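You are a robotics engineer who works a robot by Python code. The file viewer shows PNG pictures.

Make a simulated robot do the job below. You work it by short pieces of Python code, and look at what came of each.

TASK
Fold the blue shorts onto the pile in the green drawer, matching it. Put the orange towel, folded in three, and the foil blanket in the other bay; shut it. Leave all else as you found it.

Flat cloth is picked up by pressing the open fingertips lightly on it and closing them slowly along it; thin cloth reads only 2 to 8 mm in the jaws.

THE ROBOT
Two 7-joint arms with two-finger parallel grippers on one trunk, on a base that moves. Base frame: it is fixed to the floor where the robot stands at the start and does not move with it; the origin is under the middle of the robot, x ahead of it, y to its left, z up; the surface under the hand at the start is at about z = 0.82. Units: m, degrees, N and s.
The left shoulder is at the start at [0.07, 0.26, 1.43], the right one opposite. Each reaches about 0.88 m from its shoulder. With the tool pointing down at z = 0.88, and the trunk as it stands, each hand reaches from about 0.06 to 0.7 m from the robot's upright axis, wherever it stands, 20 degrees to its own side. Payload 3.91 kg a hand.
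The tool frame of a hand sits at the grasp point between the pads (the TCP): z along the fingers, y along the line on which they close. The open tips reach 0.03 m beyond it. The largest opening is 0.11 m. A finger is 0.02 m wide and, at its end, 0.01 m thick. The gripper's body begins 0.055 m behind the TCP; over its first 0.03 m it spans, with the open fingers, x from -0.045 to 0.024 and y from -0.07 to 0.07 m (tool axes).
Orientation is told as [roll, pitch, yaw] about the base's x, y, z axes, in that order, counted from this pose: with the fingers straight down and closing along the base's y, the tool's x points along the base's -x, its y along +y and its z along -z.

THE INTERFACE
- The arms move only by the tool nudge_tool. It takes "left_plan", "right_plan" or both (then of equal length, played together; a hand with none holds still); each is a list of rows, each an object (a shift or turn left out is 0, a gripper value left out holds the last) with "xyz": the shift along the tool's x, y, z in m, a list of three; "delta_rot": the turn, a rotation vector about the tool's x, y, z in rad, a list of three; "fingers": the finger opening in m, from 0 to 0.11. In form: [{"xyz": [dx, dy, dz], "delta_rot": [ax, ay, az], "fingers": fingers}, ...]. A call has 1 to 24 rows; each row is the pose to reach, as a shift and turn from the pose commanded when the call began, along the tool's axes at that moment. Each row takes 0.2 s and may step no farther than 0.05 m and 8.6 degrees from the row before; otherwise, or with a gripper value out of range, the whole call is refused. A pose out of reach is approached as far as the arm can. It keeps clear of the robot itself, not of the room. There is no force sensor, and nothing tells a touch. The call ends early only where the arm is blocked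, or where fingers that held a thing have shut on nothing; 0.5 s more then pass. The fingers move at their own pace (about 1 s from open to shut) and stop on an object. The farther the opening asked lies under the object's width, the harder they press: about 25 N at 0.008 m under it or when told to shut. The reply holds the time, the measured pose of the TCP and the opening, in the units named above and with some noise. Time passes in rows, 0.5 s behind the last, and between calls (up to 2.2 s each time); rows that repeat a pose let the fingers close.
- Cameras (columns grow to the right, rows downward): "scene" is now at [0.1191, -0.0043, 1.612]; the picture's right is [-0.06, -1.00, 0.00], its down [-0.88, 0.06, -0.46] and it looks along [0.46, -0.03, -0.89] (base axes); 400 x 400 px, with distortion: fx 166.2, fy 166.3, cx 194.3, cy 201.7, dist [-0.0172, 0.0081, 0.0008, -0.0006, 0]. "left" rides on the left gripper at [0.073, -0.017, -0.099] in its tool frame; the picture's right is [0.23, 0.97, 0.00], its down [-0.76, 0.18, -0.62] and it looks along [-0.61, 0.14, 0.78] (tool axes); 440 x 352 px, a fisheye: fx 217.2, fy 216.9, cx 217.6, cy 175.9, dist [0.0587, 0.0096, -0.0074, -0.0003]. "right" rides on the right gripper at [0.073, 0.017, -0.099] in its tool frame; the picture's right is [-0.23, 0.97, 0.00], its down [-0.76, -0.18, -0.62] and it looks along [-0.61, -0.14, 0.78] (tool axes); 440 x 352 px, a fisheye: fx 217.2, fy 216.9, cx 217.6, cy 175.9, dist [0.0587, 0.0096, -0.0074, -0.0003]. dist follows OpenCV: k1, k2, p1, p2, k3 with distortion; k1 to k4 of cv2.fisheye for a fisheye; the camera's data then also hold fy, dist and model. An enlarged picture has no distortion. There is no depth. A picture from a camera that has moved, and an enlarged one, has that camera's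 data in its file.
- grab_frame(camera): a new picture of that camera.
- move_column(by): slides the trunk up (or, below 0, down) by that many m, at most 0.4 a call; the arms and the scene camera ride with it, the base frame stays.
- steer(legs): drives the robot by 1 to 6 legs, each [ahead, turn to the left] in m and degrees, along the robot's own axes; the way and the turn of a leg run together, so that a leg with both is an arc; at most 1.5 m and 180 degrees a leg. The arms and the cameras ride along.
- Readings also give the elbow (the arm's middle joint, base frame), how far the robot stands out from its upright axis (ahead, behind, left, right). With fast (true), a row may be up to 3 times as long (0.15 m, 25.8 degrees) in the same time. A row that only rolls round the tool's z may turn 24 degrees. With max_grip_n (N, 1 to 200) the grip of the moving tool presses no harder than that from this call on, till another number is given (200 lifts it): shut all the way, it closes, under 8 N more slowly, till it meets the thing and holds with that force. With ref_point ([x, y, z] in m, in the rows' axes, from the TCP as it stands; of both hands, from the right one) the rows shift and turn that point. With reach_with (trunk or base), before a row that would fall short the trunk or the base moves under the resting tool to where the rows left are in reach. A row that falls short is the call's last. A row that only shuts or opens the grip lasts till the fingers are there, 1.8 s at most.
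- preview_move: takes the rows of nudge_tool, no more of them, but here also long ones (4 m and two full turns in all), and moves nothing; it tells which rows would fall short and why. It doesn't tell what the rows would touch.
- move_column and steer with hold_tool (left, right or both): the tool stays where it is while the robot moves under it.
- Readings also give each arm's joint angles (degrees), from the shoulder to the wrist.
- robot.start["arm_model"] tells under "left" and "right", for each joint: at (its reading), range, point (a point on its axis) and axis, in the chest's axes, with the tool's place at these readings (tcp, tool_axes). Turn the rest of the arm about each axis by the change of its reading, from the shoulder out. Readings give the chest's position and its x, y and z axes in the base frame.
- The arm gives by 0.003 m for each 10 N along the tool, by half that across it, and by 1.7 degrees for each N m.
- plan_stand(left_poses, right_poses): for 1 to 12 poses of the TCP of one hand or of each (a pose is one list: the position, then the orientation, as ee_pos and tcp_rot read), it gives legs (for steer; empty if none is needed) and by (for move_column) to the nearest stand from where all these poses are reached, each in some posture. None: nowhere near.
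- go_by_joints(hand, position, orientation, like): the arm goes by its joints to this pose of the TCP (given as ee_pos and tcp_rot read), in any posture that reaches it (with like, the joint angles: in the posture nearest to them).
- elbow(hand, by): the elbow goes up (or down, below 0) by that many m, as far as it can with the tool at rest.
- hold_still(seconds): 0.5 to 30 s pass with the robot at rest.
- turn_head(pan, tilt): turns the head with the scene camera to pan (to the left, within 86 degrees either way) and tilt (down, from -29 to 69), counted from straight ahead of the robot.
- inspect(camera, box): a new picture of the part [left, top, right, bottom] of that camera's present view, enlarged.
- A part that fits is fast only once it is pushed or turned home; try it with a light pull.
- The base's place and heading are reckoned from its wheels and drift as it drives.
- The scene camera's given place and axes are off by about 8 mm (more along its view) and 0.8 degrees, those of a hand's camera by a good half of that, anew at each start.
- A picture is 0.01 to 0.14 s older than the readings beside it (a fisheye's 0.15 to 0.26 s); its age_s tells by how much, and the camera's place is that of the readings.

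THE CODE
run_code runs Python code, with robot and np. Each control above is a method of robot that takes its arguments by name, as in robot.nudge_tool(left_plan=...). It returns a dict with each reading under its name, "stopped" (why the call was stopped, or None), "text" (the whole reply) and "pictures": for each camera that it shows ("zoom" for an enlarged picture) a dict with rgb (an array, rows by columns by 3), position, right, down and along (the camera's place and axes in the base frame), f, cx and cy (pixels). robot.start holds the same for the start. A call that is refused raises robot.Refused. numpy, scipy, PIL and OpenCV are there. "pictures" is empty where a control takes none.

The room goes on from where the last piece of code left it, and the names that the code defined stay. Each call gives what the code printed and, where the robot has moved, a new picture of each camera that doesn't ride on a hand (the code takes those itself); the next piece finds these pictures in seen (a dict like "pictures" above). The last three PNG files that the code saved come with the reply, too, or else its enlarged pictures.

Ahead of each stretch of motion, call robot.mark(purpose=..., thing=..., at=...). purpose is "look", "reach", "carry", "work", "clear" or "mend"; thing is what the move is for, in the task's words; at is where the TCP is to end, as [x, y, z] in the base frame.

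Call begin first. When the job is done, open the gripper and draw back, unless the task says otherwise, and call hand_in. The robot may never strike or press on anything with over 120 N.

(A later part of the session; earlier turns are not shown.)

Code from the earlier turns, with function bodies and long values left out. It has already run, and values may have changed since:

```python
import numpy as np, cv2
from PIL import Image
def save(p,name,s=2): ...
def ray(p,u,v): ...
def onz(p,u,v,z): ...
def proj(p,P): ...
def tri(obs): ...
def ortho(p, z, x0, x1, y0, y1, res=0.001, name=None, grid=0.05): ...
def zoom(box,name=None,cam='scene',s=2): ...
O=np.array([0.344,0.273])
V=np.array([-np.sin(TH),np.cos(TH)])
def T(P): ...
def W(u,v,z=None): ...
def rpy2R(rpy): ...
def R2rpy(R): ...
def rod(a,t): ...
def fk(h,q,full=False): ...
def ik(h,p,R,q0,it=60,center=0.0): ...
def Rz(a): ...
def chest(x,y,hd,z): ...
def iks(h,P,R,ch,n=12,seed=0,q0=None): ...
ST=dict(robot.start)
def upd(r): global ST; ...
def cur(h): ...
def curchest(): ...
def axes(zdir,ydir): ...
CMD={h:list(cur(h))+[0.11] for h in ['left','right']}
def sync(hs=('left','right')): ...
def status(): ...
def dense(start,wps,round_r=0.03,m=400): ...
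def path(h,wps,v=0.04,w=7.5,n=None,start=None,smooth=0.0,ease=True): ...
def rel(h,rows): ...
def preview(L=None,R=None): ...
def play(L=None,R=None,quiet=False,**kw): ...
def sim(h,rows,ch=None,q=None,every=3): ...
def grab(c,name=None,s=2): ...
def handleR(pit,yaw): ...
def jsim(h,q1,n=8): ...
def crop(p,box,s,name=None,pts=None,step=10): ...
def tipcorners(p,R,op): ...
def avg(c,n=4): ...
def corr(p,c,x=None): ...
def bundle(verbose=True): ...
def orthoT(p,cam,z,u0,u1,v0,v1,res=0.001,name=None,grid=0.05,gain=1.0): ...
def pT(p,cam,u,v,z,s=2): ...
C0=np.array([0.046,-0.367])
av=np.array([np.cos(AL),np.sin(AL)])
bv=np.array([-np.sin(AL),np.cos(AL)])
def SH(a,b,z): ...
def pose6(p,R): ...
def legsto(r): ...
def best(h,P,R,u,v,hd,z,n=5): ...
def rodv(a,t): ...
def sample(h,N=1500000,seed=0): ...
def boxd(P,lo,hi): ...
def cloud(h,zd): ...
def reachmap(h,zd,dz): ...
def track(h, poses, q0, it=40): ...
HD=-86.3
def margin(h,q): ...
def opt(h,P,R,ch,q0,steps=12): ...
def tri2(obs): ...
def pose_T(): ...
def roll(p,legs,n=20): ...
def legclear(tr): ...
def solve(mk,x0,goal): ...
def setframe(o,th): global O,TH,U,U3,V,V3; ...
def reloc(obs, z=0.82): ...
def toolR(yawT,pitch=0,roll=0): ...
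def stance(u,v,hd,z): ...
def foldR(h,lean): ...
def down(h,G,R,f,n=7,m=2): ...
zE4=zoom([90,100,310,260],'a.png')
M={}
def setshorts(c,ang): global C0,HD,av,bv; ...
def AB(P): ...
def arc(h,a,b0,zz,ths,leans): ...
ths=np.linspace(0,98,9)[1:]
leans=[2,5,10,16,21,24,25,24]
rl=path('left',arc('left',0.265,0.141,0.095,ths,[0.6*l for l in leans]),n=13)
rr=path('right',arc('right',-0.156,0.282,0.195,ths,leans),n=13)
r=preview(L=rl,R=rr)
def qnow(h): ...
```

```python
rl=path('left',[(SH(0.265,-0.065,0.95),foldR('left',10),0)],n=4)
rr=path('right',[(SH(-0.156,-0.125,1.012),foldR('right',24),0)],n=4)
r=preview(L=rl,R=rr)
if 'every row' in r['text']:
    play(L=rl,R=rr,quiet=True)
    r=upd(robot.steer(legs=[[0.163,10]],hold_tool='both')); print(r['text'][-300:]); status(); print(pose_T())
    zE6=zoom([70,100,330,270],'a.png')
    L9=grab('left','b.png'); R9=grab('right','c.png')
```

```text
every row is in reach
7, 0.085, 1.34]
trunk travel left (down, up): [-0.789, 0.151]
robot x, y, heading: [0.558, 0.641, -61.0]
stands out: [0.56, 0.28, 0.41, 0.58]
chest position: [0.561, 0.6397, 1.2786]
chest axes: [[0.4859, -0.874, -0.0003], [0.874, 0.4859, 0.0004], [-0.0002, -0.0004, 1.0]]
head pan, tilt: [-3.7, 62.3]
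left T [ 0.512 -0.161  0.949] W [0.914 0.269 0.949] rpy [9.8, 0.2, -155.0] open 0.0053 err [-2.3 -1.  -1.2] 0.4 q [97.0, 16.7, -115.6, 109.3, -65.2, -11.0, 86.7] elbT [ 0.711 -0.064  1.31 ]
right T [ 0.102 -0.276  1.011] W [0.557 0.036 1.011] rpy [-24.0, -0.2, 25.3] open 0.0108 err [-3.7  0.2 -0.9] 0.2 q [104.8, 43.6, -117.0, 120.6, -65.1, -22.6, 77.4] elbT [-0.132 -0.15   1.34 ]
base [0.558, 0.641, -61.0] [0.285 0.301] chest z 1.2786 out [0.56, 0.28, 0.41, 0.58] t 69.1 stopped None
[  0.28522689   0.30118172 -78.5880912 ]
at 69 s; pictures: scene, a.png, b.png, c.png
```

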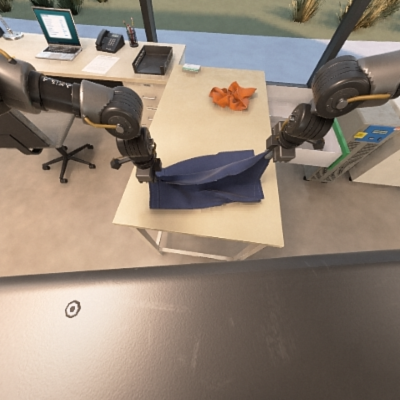

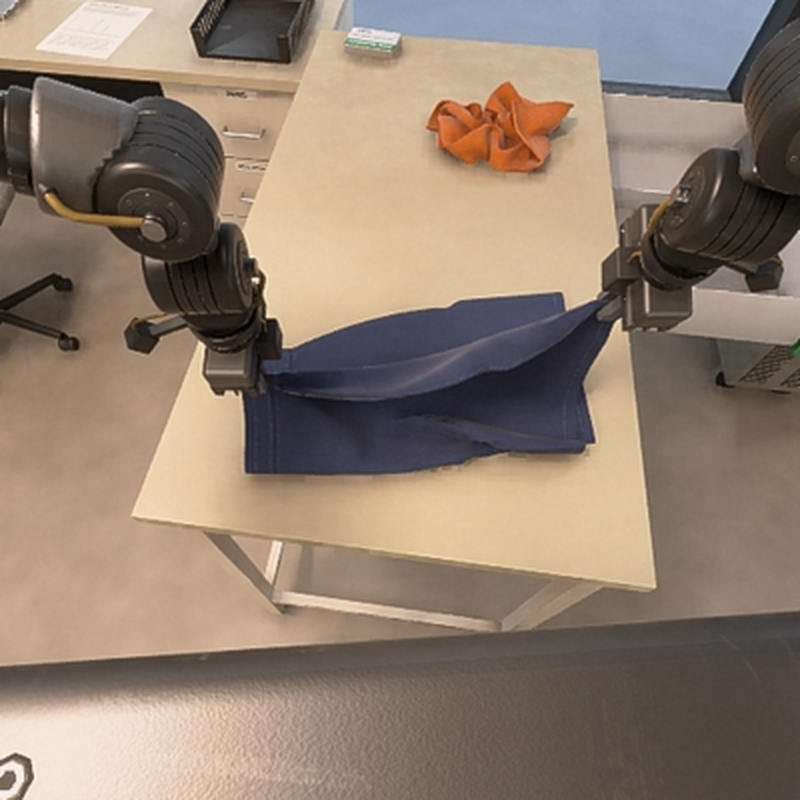

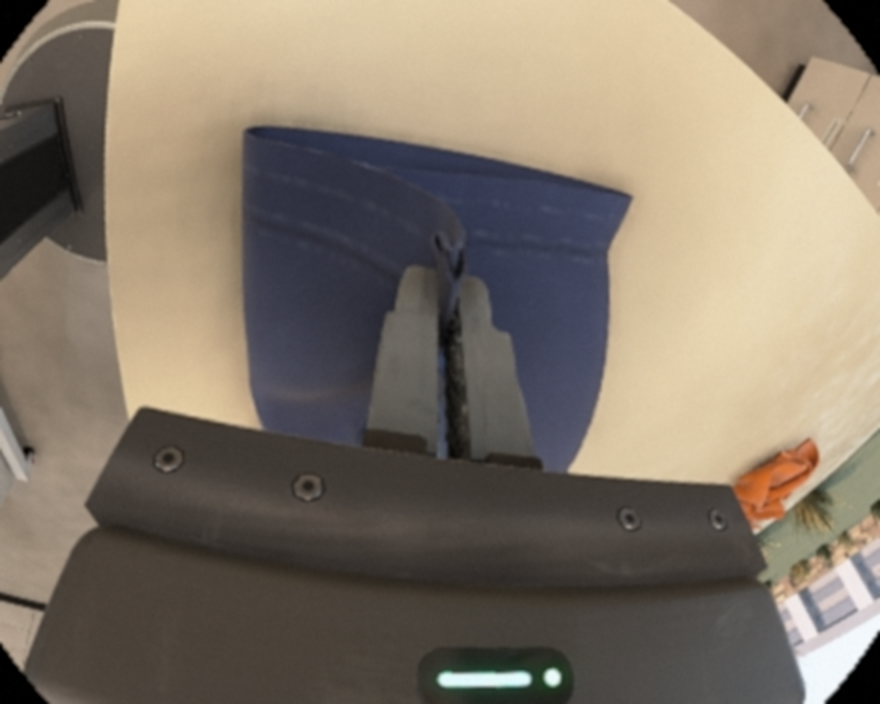

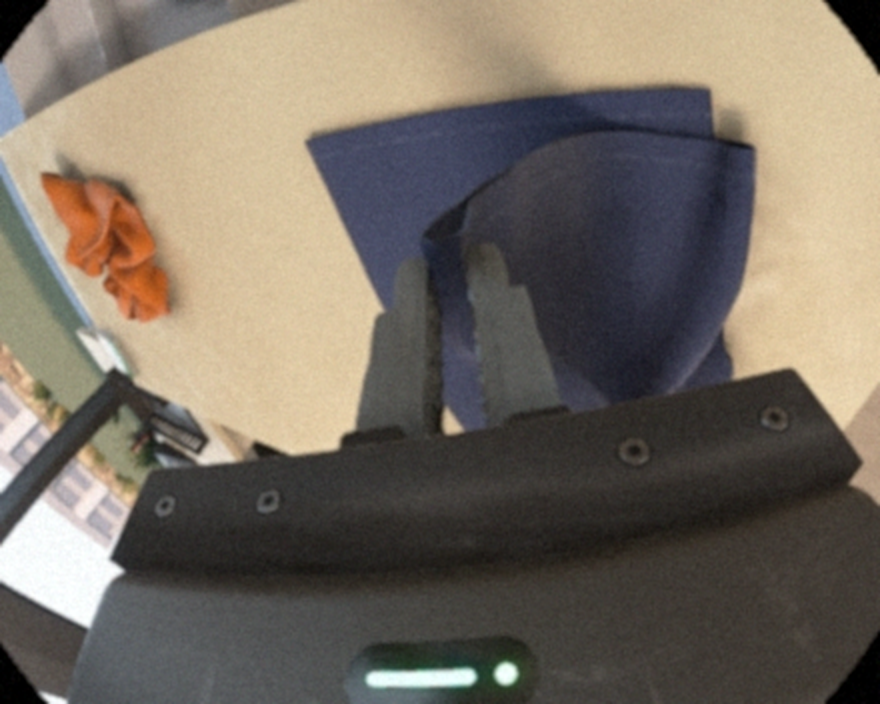

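```python
sync()
reloc([(zE6,'scene',656,586,'NL',1),(zE6,'scene',132,515,'FL',1),(zE6,'scene',596,49,'NR',0.3),(zE6,'scene',320,30,'FR',0.3)])
hR=pT(R9,'right',306,141,0.828); wR=pT(L9,'left',633,196,0.832); print(hR,pT(zE6,'scene',561,292,0.828),wR,pT(R9,'right',710,88,0.824),pT(R9,'right',754,149,0.826),pT(L9,'left',246,130,0.83))
tR=hR[:2]+0.025*av+0.048*bv; tL=wR[:2]-0.026*av+0.048*bv
eR=W(*tR,0.874); eL=W(*tL,0.876); print(AB(eL),AB(eR),np.linalg.norm(eL-eR))
def via(h,e,frac,lift,l): 
    p=CMD[h][0]; return (p+(e-p)*frac+[0,0,lift],foldR(h,l),0)
rl=path('left',[via('left',eL,0.55,0.010,-2),(eL,foldR('left',-12),0)],n=10,smooth=0.6)
rr=path('right',[via('right',eR,0.55,0.018,12),(eR,foldR('right',0),0)],n=10,smooth=0.8)
r=preview(L=rl,R=rr)
if 'every row' in r['text']:
    play(L=rl,R=rr)
    zE7=zoom([90,100,310,260],'a.png')
    L9=grab('left','b.png'); R9=grab('right','c.png')
```

```text
shift [-0.001  -0.0024] -0.03 res [ 0.003   0.0002 -0.0032 -0.0011  0.0008  0.0006 -0.0002  0.0024]
robot [  0.287   0.303 -78.561]
[ 0.102 -0.47   0.828] [ 0.104 -0.47   0.828] [ 0.559 -0.283  0.832] [ 0.064 -0.196  0.824] [ 0.093 -0.166  0.826] [ 0.529 -0.078  0.83 ]
[ 0.267 -0.144  0.876] [-0.16  -0.268  0.874] 0.4446050569076157
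every row is in reach
left T [ 0.527 -0.239  0.877] W [0.95  0.197 0.877] rpy [-12.0, 0.1, -154.7] open 0.0053 err [-0.2  0.3  0.8] 0.1 q [87.1, 1.2, -124.3, 55.5, -66.7, 25.9, 53.2] elbT [ 0.617 -0.089  1.242]
right T [ 0.121 -0.419  0.874] W [ 0.618 -0.098  0.874] rpy [0.0, 0.1, 25.3] open 0.0108 err [0.2 0.5 0.2] 0.1 q [84.2, 12.7, -127.0, 35.5, -60.8, 26.3, 35.5] elbT [ 0.064 -0.194  1.222]
base [0.558, 0.6411, -61.1] [0.287 0.303] chest z 1.2786 out [0.73, 0.28, 0.33, 0.41] t 72.6 stopped None
at 73 s; pictures: scene, a.png, b.png, c.png
```

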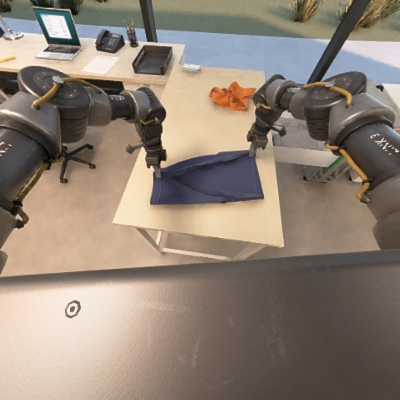

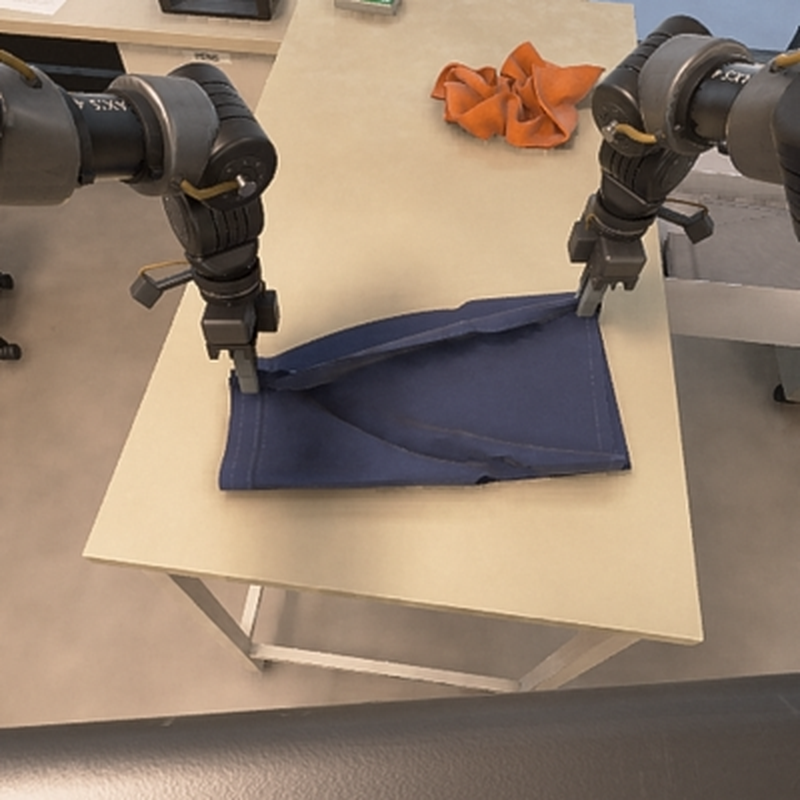

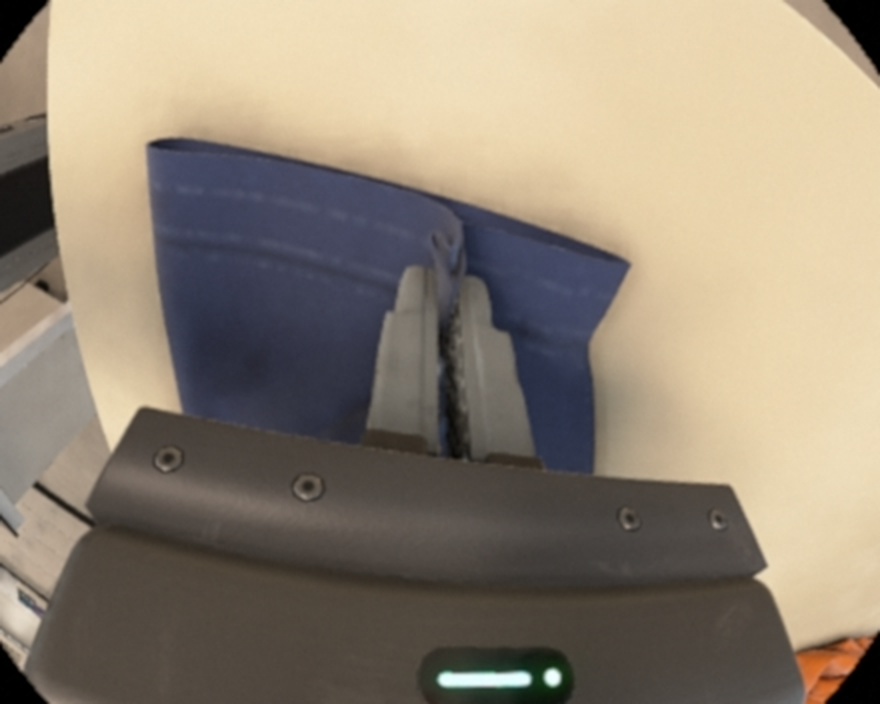

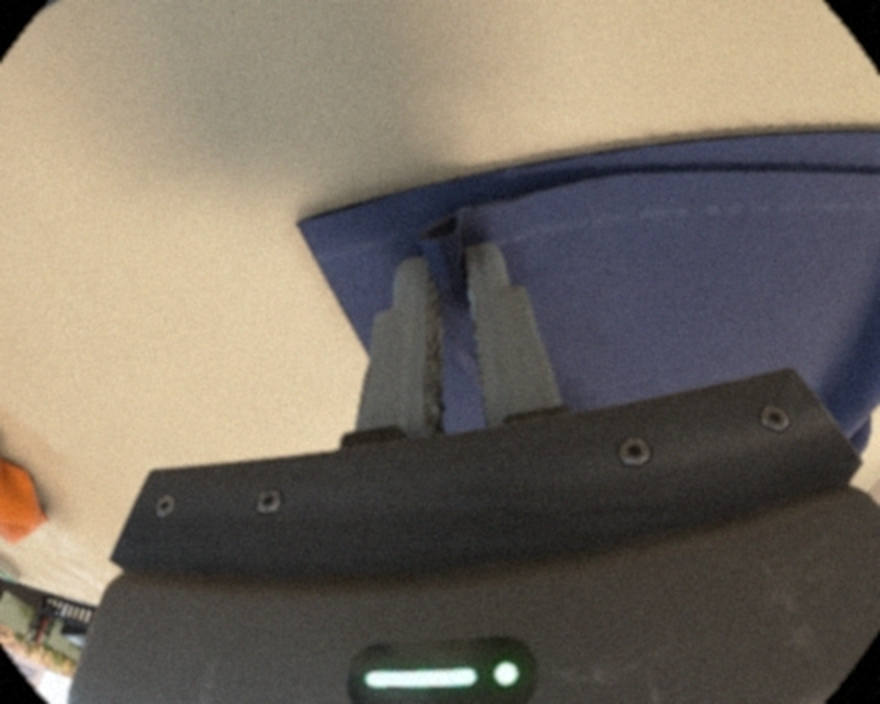

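```python
zE8=zoom([140,135,275,220],'a.png',s=2.5)
orthoT(zE8,'scene',0.83,0.0,0.62,-0.55,0.0,res=0.0007,name='b.png')
```

```text
at 73 s; pictures: a.png, b.png
```

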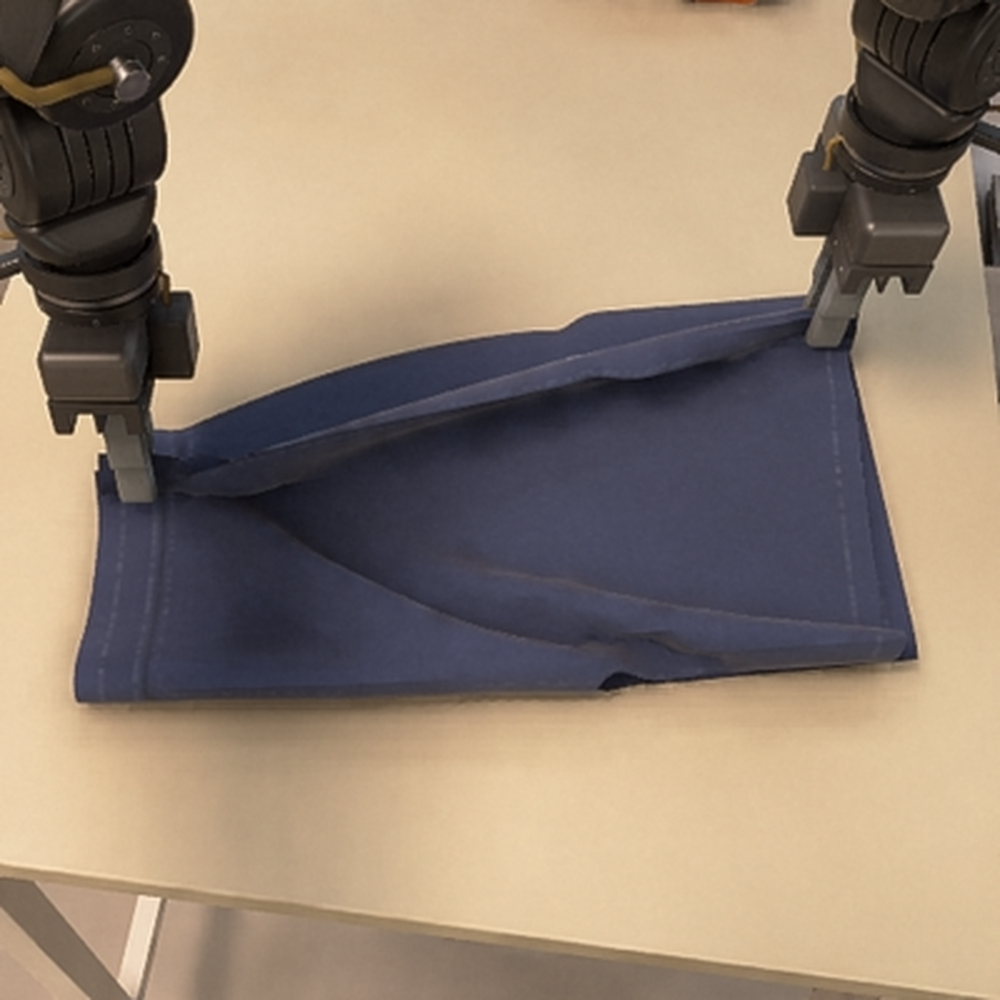

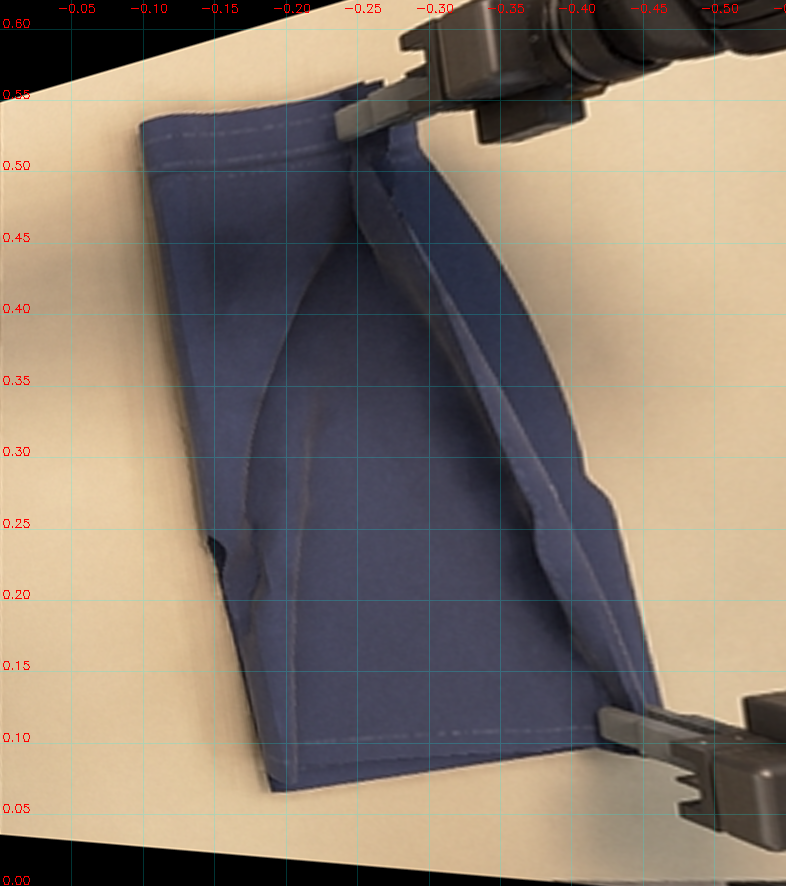

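```python
B3=np.r_[W(*bv)-O,0]; A3=np.r_[W(*av)-O,0]
def relrows(h,l0,l1):
    p=CMD[h][0]
    return [[p-0.004*B3,foldR(h,l0),0.02],[p-0.012*B3,foldR(h,l0+(l1-l0)*0.25),0.035],[p-0.026*B3,foldR(h,l0+(l1-l0)*0.5),0.045],[p-0.042*B3,foldR(h,l0+(l1-l0)*0.75),0.05],[p-0.058*B3+[0,0,0.004],foldR(h,l1),0.055],[p-0.068*B3+[0,0,0.025],foldR(h,l1+4),0.06],[p-0.066*B3+[0,0,0.06],foldR(h,l1+6),0.065],[p-0.05*B3+[0,0,0.10],foldR(h,l1+6),0.07],[p-0.03*B3+[0,0,0.125],foldR(h,l1+6),0.07]]
rl=relrows('left',-12,6); rr=relrows('right',0,18)
r=preview(L=rl,R=rr)
if 'every row' in r['text']:
    robot.mark(purpose='clear',thing='blue shorts',at=[float(a) for a in rr[-1][0]])
    play(L=rl,R=rr)
    zE8=zoom([140,135,275,220],'a.png',s=2.5)
    L9=grab('left','b.png'); R9=grab('right','c.png')
```

```text
every row is in reach
left T [ 0.531 -0.268  1.002] W [0.963 0.17  1.002] rpy [12.0, 0.0, -154.6] open 0.0697 err [-0.3  0.8  0.5] 0.1 q [102.0, 13.0, -115.8, 86.7, -63.5, 1.7, 70.5] elbT [ 0.689 -0.066  1.342]
right T [ 0.125 -0.448  0.999] W [ 0.63  -0.124  0.999] rpy [-23.8, 0.0, 25.1] open 0.0695 err [0.3 1.  0.1] 0.3 q [98.9, 30.2, -117.3, 74.5, -54.5, -4.8, 49.9] elbT [-0.047 -0.184  1.316]
base [0.558, 0.6411, -61.1] [0.287 0.303] chest z 1.2771 out [0.76, 0.28, 0.39, 0.51] t 75.8 stopped None
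at 76 s; pictures: scene, a.png, b.png, c.png
```

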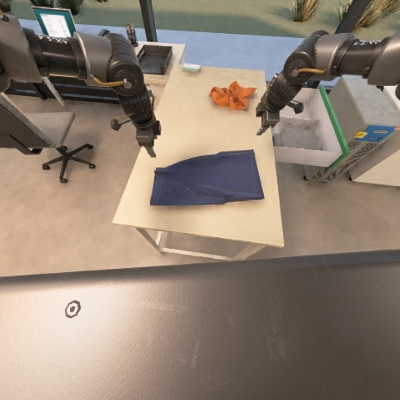

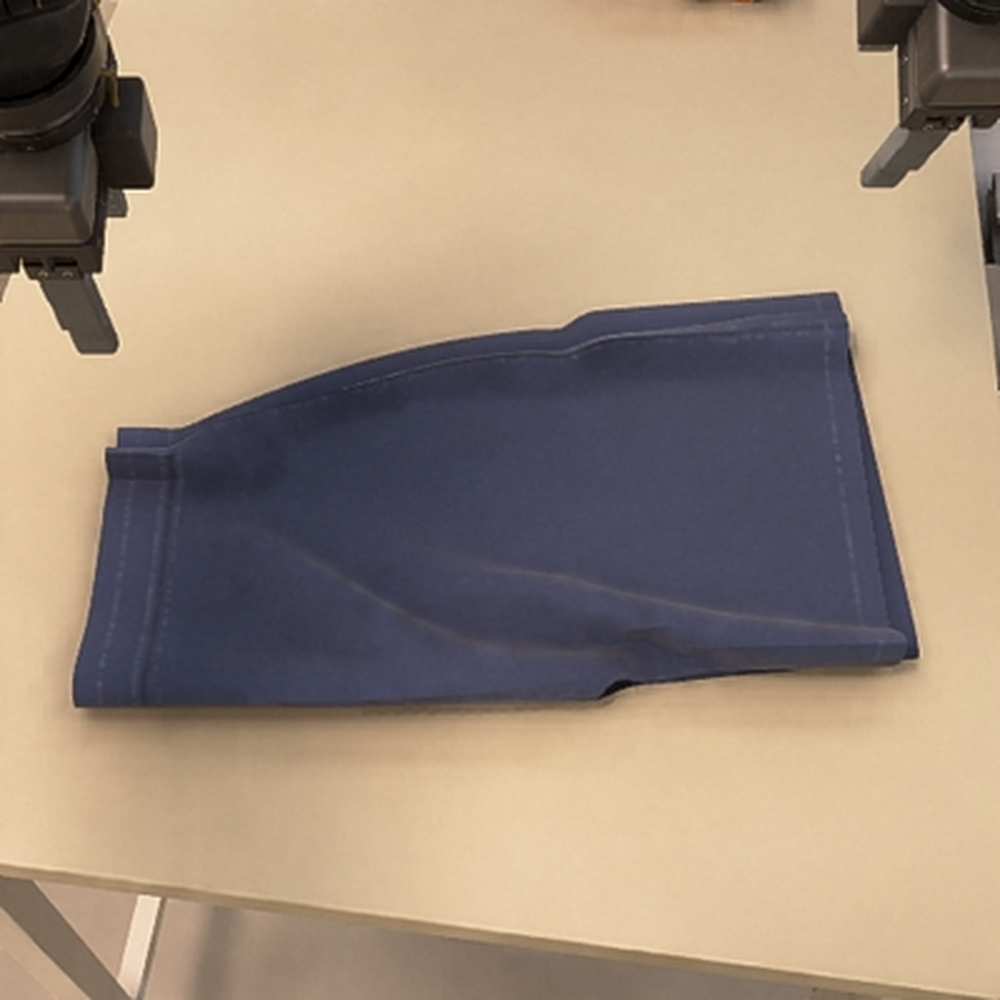

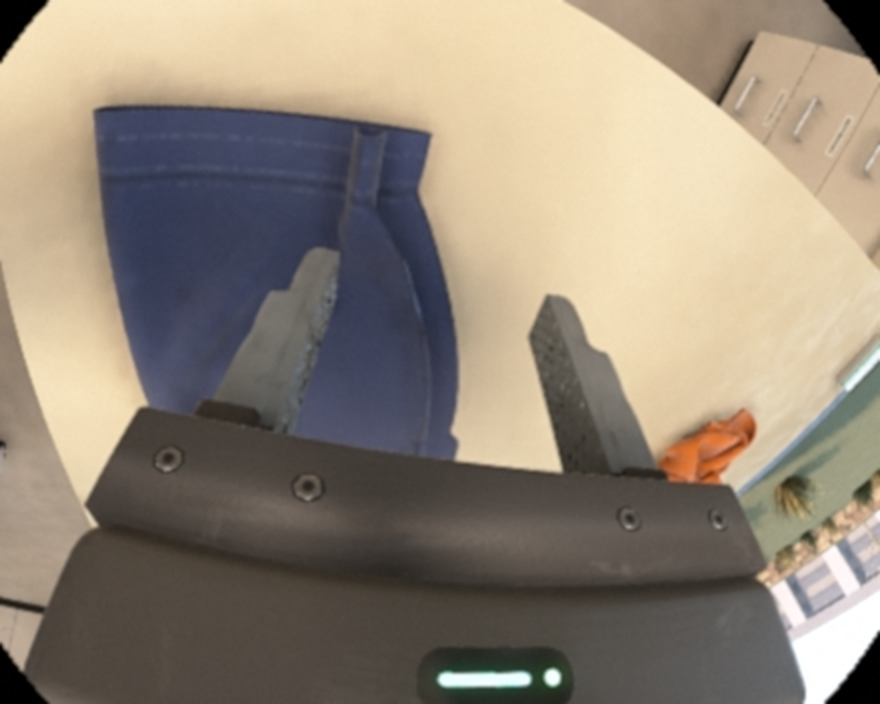

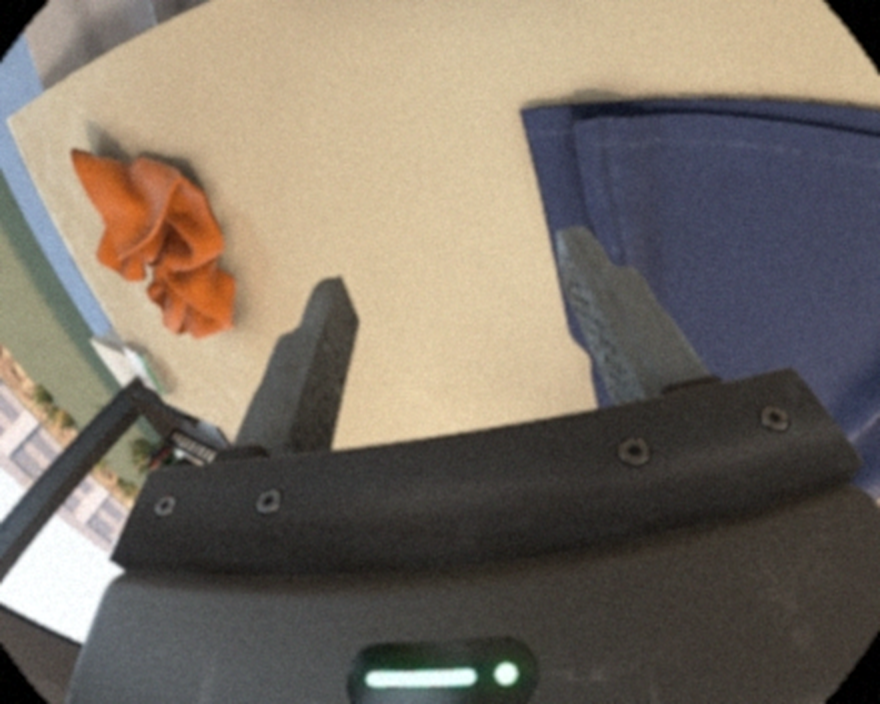

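```python
za=zoom([150,40,240,130],'a.png',cam='left')
zb=zoom([245,35,335,125],'b.png',cam='right')
a=zoom([145,158,175,188]); b=zoom([235,140,265,170])
Image.fromarray(np.hstack([a['rgb'],b['rgb']])).resize((1200,600),Image.LANCZOS).save('c.png')
```

```text
at 76 s; pictures: a.png, b.png, c.png
```

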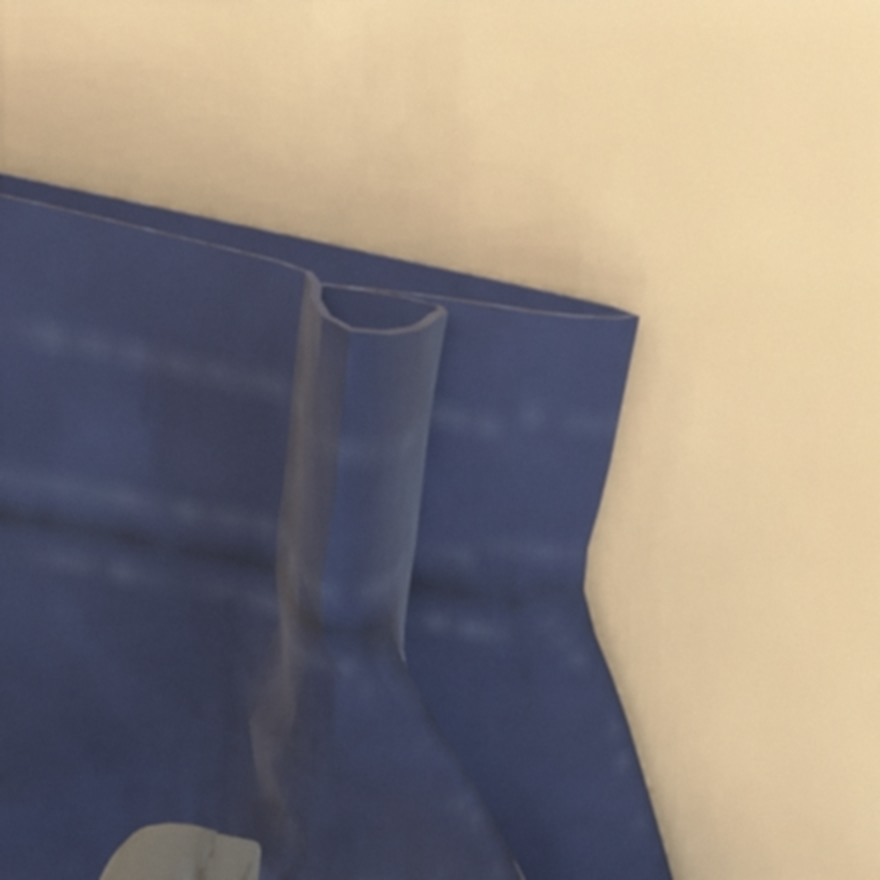

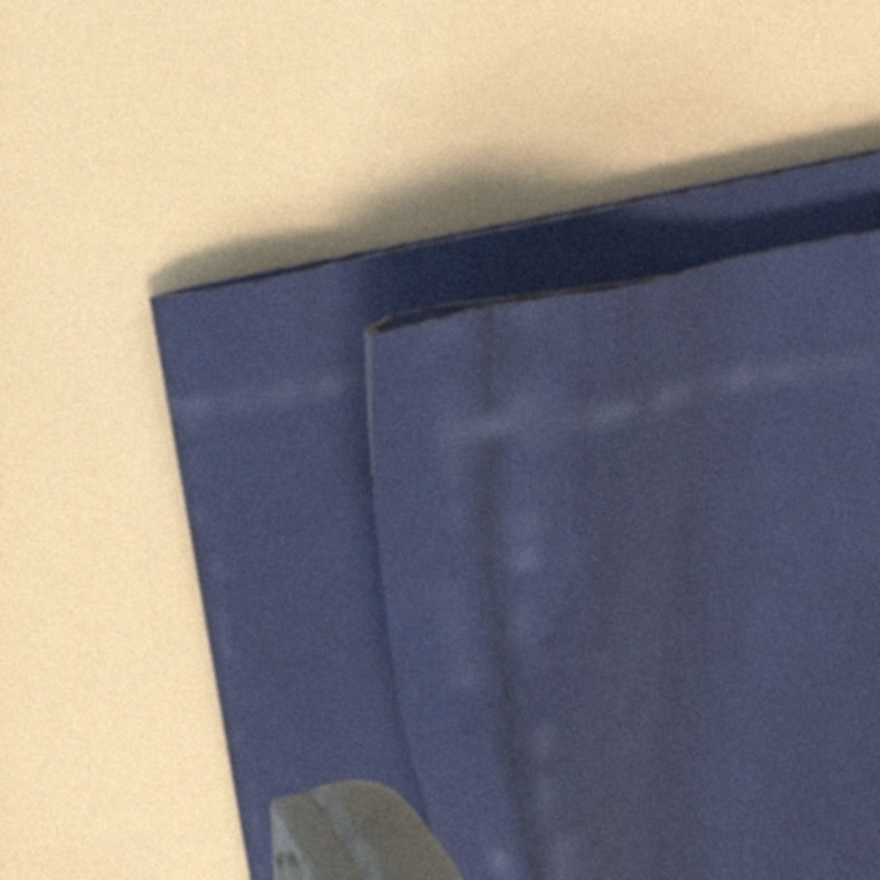

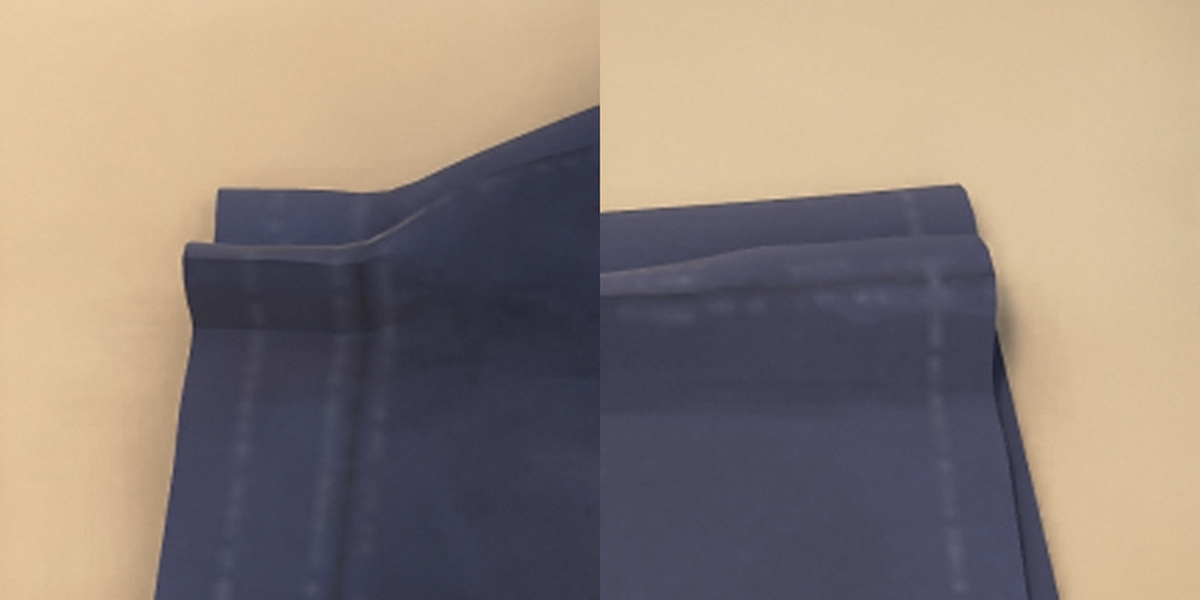

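```python
X,res=tri2([('left',za,350*400/440,330*400/440),('scene',a,186*800/600,258*800/600)]) if za['rgb'].shape[0]==400 else tri2([('left',za,350,330),('scene',a,186*800/600,258*800/600)])
print(za['rgb'].shape,'rib top',X,res)
base_=pT(L9,'left',355,128,0.83); print('rib base',base_,AB(W(*base_)),'corner',AB(W(*pT(L9,'left',431,133,0.83))),'band',AB(W(*pT(L9,'left',347,205,0.83))))
```

```text
(440, 440, 3) rib top [ 0.549 -0.25   0.854] [0.0003 0.0003]
rib base [ 0.549 -0.245  0.83 ] [ 0.288 -0.153  0.83 ] corner [ 0.292 -0.198  0.83 ] band [ 0.239 -0.155  0.83 ]
at 76 s; pictures: none, as the robot has not moved
```

```python
RL=foldR('left',0)
robot.mark(purpose='work',thing='blue shorts',at=[float(a) for a in SH(0.265,-0.215,0.858)])
r1=path('left',[(SH(0.265,-0.162,0.89),RL,0.07),(SH(0.265,-0.168,0.863),RL,0.07)],n=6,smooth=0.5)
r2=[[SH(0.265,b,z),RL,0.07] for b,z in [(-0.18,0.8615),(-0.193,0.861),(-0.205,0.860),(-0.214,0.8585),(-0.215,0.857),(-0.215,0.857)]]
r3=path('left',[(SH(0.265,-0.215,0.89),RL,0.07),(SH(0.25,-0.15,0.99),foldR('left',10),0.07)],start=r2[-1],n=6,smooth=0.5)
rl=r1+r2+r3
r=preview(L=rl)
if 'every row' in r['text']:
    play(L=rl)
    zE8=zoom([140,135,275,220],'a.png',s=2.5)
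    L9=grab('left','b.png')
    orthoT(zE8,'scene',0.83,0.0,0.62,-0.55,0.0,res=0.0007,name='c.png')
```

```text
every row is in reach
left T [ 0.511 -0.247  0.99 ] W [0.937 0.184 0.99 ] rpy [9.8, 0.0, -154.6] open 0.0697 err [-0.4  0.5  0.5] 0.2 q [99.7, 12.2, -112.6, 89.2, -66.8, 0.4, 73.5] elbT [ 0.684 -0.07   1.329]
right T [ 0.125 -0.447  1.   ] W [ 0.63  -0.124  1.   ] rpy [-23.9, 0.0, 25.1] open 0.0695 err [-0.   1.5  0.7] 0.2 q [99.0, 30.3, -117.2, 74.7, -54.5, -4.9, 50.0] elbT [-0.048 -0.183  1.317]
base [0.558, 0.6411, -61.1] [0.287 0.303] chest z 1.2774 out [0.76, 0.28, 0.38, 0.51] t 80.2 stopped None
at 80 s; pictures: scene, a.png, b.png, c.png
```

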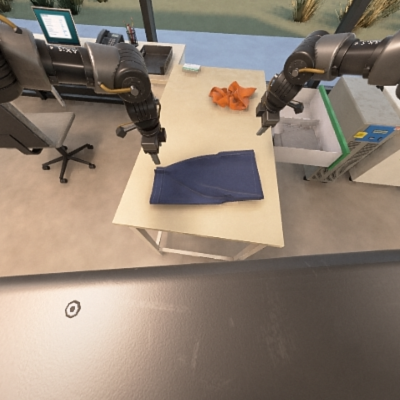

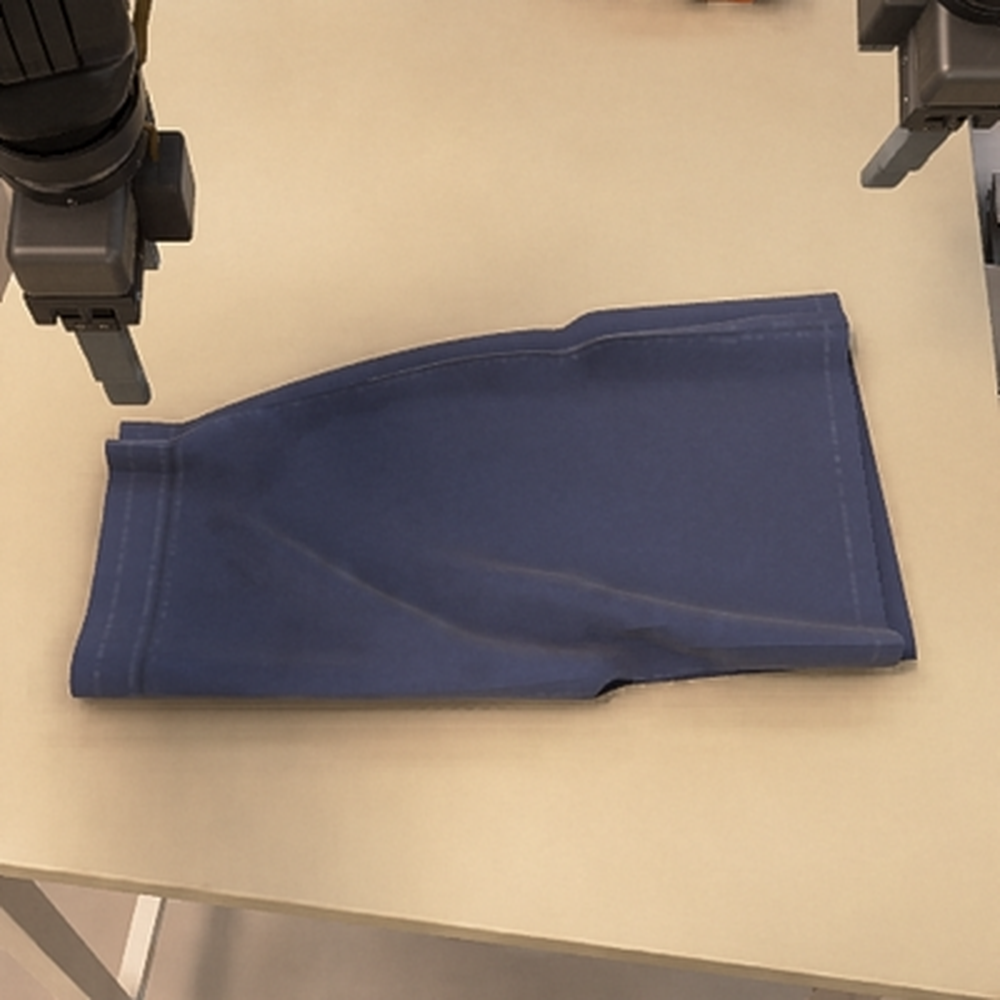

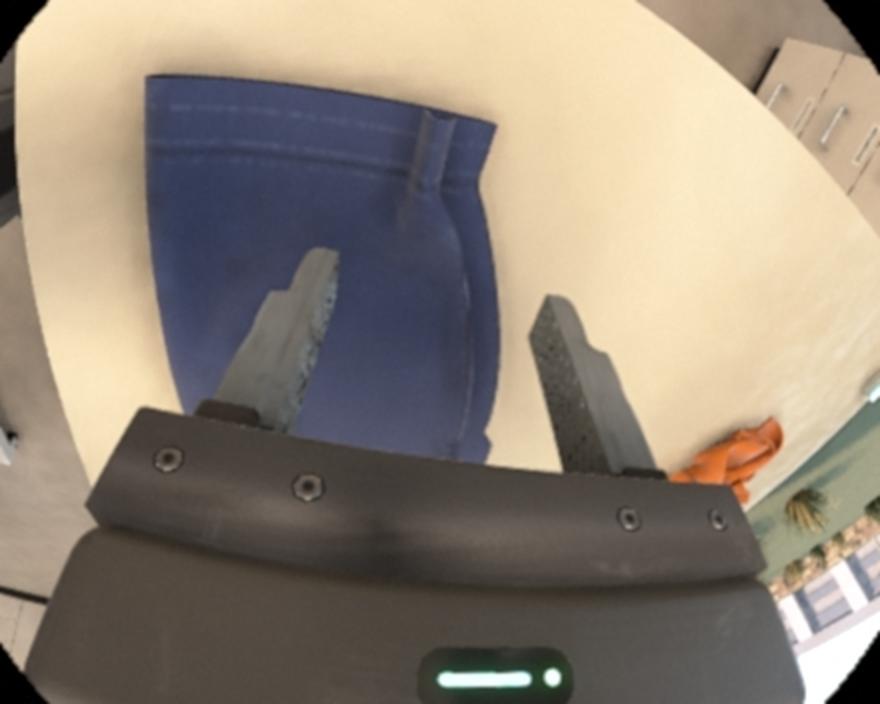

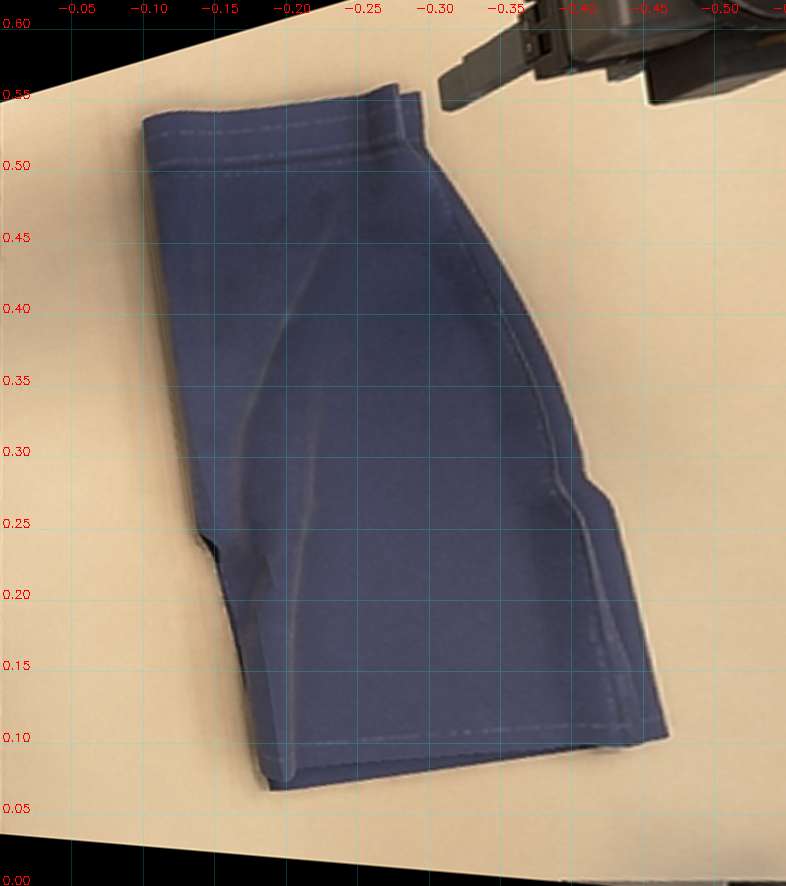

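```python
zM2=zoom([280,70,400,200],'a.png')
def onv(p,cam,u,v,vv):
    o,d=ray(corr(p,cam),u/2,v/2); t=(vv-(o[:2]-O)@V)/(d[:2]@V); return T(o+t*d)
Sx=grab('scene')
print('chair',pT(Sx,'scene',62*2,160*2,0.08))
legs=solve(lambda x:[[0,x[0]],[x[1],x[2]],[0.12,80]],[-110,1.0,100],[-0.30,-0.275,4])
```

```text
chair [ 1.876 -0.827  0.08 ]
[[0.0, -130.912], [1.076, 133.574], [0.12, 80.0]] end [-0.3   -0.275  4.   ] leg clearance 0.039 ext [  -0.4    -0.28 -209.57] [0.29 0.36 4.  ]
at 80 s; pictures: a.png
```

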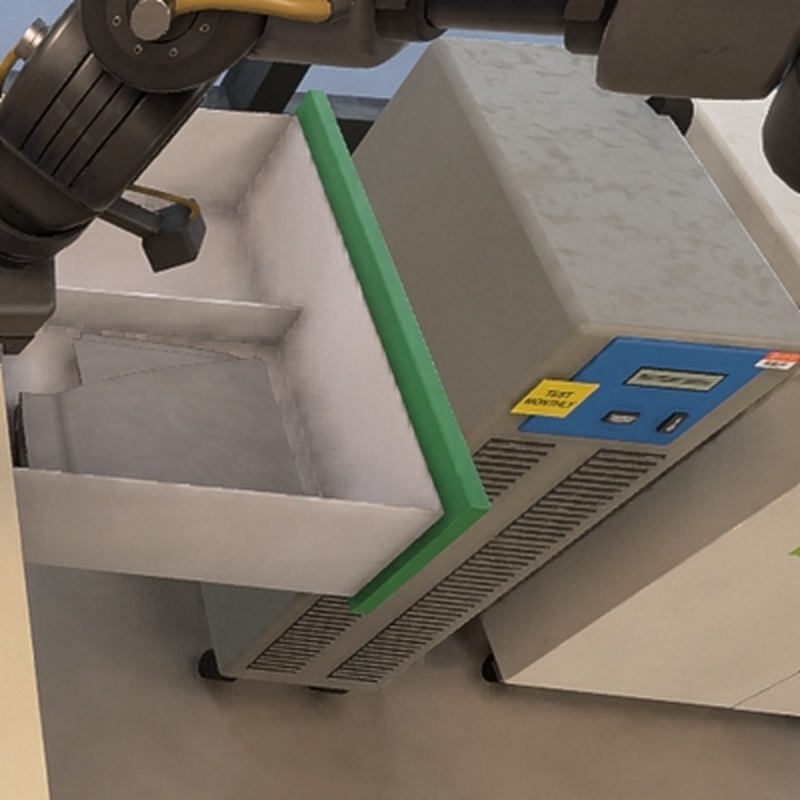

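```python
print('chiller foot',pT(zM2,'scene',228,677,0.06),pT(zM2,'scene',378,688,0.06))
vv=pT(zM2,'scene',228,677,0.06)[1]
print('top',onv(zM2,'scene',580,327,vv),onv(zM2,'scene',800,345,vv))
legs=solve(lambda x:[[-0.08,x[0]],[x[1],x[2]],[0.08,x[3]]],[80,-0.95,100,-95],[-0.30,-0.275,4])
legs=solve(lambda x:[[-0.08,70],[x[0],x[1]],[0.08,x[2]]],[-0.95,100,-95],[-0.30,-0.275,4])
legs=solve(lambda x:[[-0.12,x[0]],[x[1],x[2]],[0.0,-90]],[80,-0.95,100],[-0.31,-0.275,4])
```

```text
chiller foot [-0.703 -0.939  0.06 ] [-0.944 -0.95   0.06 ]
top [-0.685 -0.939  0.712] [-0.908 -0.939  0.714]
[[-0.08, 79.413], [-1.009, 98.23], [0.08, -94.982]] end [-0.3   -0.275  4.   ] leg clearance 0.004 ext [ -0.35  -0.33 -74.69] [ 0.29  0.35 98.98]
[[-0.08, 70.0], [-1.073, 118.008], [0.08, -105.347]] end [-0.3   -0.275  4.   ] leg clearance 0.043 ext [ -0.37  -0.33 -75.16] [  0.29   0.36 109.35]
[[-0.12, 87.862], [-0.896, 84.799], [0.0, -90.0]] end [-0.31  -0.275  4.   ] leg clearance -0.018 ext [ -0.31  -0.27 -74.27] [ 0.29  0.37 94.  ]
at 80 s; pictures: none, as the robot has not moved
```

```python
for mk,x0 in [(lambda x:[[-0.15,x[0]],[x[1],x[2]],[0.15,80]],[-90,1.0,100]),(lambda x:[[-0.12,-25],[0,x[0]],[x[1],x[2]],[0.15,80]],[-70,1.0,100]),(lambda x:[[-0.2,x[0]],[x[1],x[2]],[0.14,-105]],[80,-1.0,100])]:
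    solve(mk,x0,[-0.30,-0.275,4])
```

```text
[[-0.15, -134.813], [1.255, 137.475], [0.15, 80.0]] end [-0.3   -0.275  4.   ] leg clearance 0.047 ext [  -0.43   -0.28 -213.47] [0.38 0.46 4.  ]
[[-0.12, -25.0], [0.0, -97.693], [1.149, 125.355], [0.15, 80.0]] end [-0.3   -0.275  4.   ] leg clearance 0.045 ext [  -0.43   -0.28 -201.35] [0.29 0.46 4.  ]
[[-0.2, 84.159], [-1.078, 103.503], [0.14, -105.0]] end [-0.3   -0.275  4.   ] leg clearance 0.049 ext [ -0.4   -0.38 -74.45] [  0.28   0.41 109.  ]
at 80 s; pictures: none, as the robot has not moved
```

```python
legs=solve(lambda x:[[-0.10,-55],[0,x[0]],[x[1],x[2]],[0.12,80]],[-70,1.0,100],[-0.30,-0.275,4])
tr=roll(pose_T(),legs); print(np.hypot(tr[:,0]-0.04,tr[:,1]+0.043).min()-0.307)
robot.mark(purpose='reach',thing='blue shorts',at=[float(a) for a in SH(0.02,-0.26,0.855)])
r=upd(robot.steer(legs=legs)); sync(); status(); print(pose_T())
zF=zoom([90,70,400,280],'a.png',s=2.5)
```

```text
[[-0.1, -55.0], [0.0, -68.82], [1.147, 126.481], [0.12, 80.0]] end [-0.3   -0.275  4.   ] leg clearance 0.044 ext [  -0.4    -0.28 -202.48] [0.31 0.43 4.  ]
0.10461145614076489
left T [ 0.29  -0.145  0.99 ] W [0.696 0.215 0.99 ] rpy [10.1, -0.1, -72.0] open 0.0697 err [0. 0. 0.] 0.0 q [99.4, 12.3, -112.3, 89.3, -66.9, -0.1, 73.4] elbT [0.137 0.05  1.327]
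right T [ 0.439 -0.553  1.   ] W [ 0.962 -0.13   1.   ] rpy [-24.1, 0.0, 107.7] open 0.0695 err [0. 0. 0.] 0.0 q [98.7, 30.5, -116.6, 74.8, -54.7, -5.5, 49.8] elbT [ 0.155 -0.692  1.315]
base [0.1983, -0.1015, 21.4] [-0.28  -0.296] chest z 1.2774 out [0.76, 0.28, 0.39, 0.51] t 95.7 stopped None
[-0.2802378  -0.29601995  3.83861153]
at 96 s; pictures: scene, a.png
```

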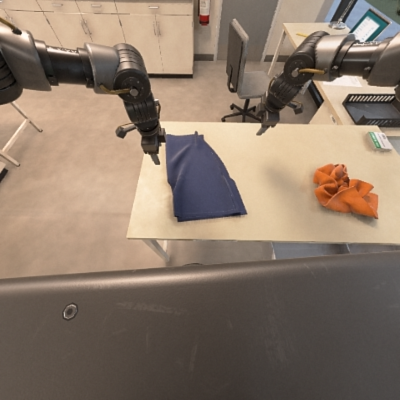

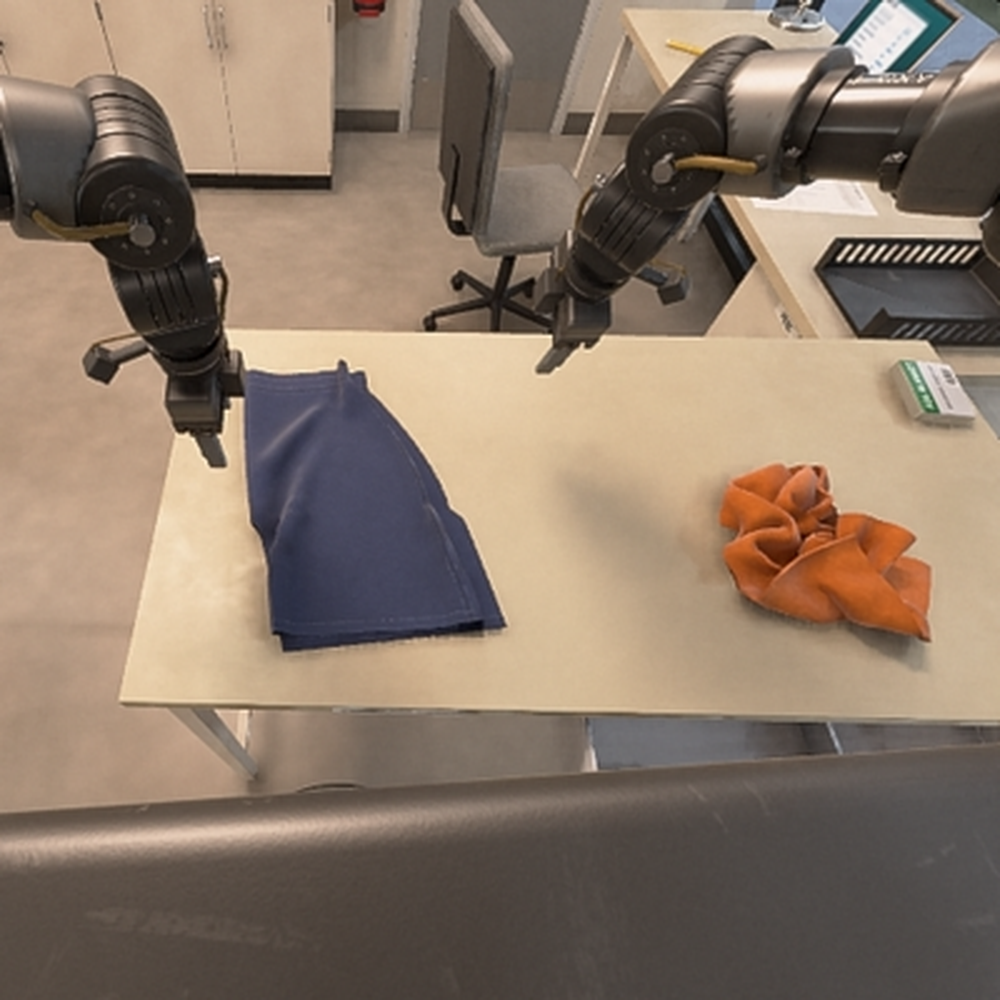

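```python
k=2/2.5
reloc([(zF,'scene',120*k,700*k,'NL',1),(zF,'scene',931*k,341*k,'FR',0.6),(zF,'scene',990*k,720*k,(-0.004,None),1),(zF,'scene',175*k,440*k,(None,-0.003),0.7),(zF,'scene',300*k,331*k,(0.667,None),0.5)])
zF2=zoom([155,125,255,230],'a.png',s=2.5)
orthoT(zF2,'scene',0.828,0.0,0.62,-0.55,0.0,res=0.0007,name='b.png')
La=avg('left',2); save(La,'c.png')
```

```text
shift [ 0.0208 -0.0212] -0.89 res [ 0.0009  0.0004 -0.0009 -0.0011  0.0013  0.0003 -0.0032]
robot [-0.289 -0.274  4.73 ]
at 96 s; pictures: a.png, b.png, c.png
```

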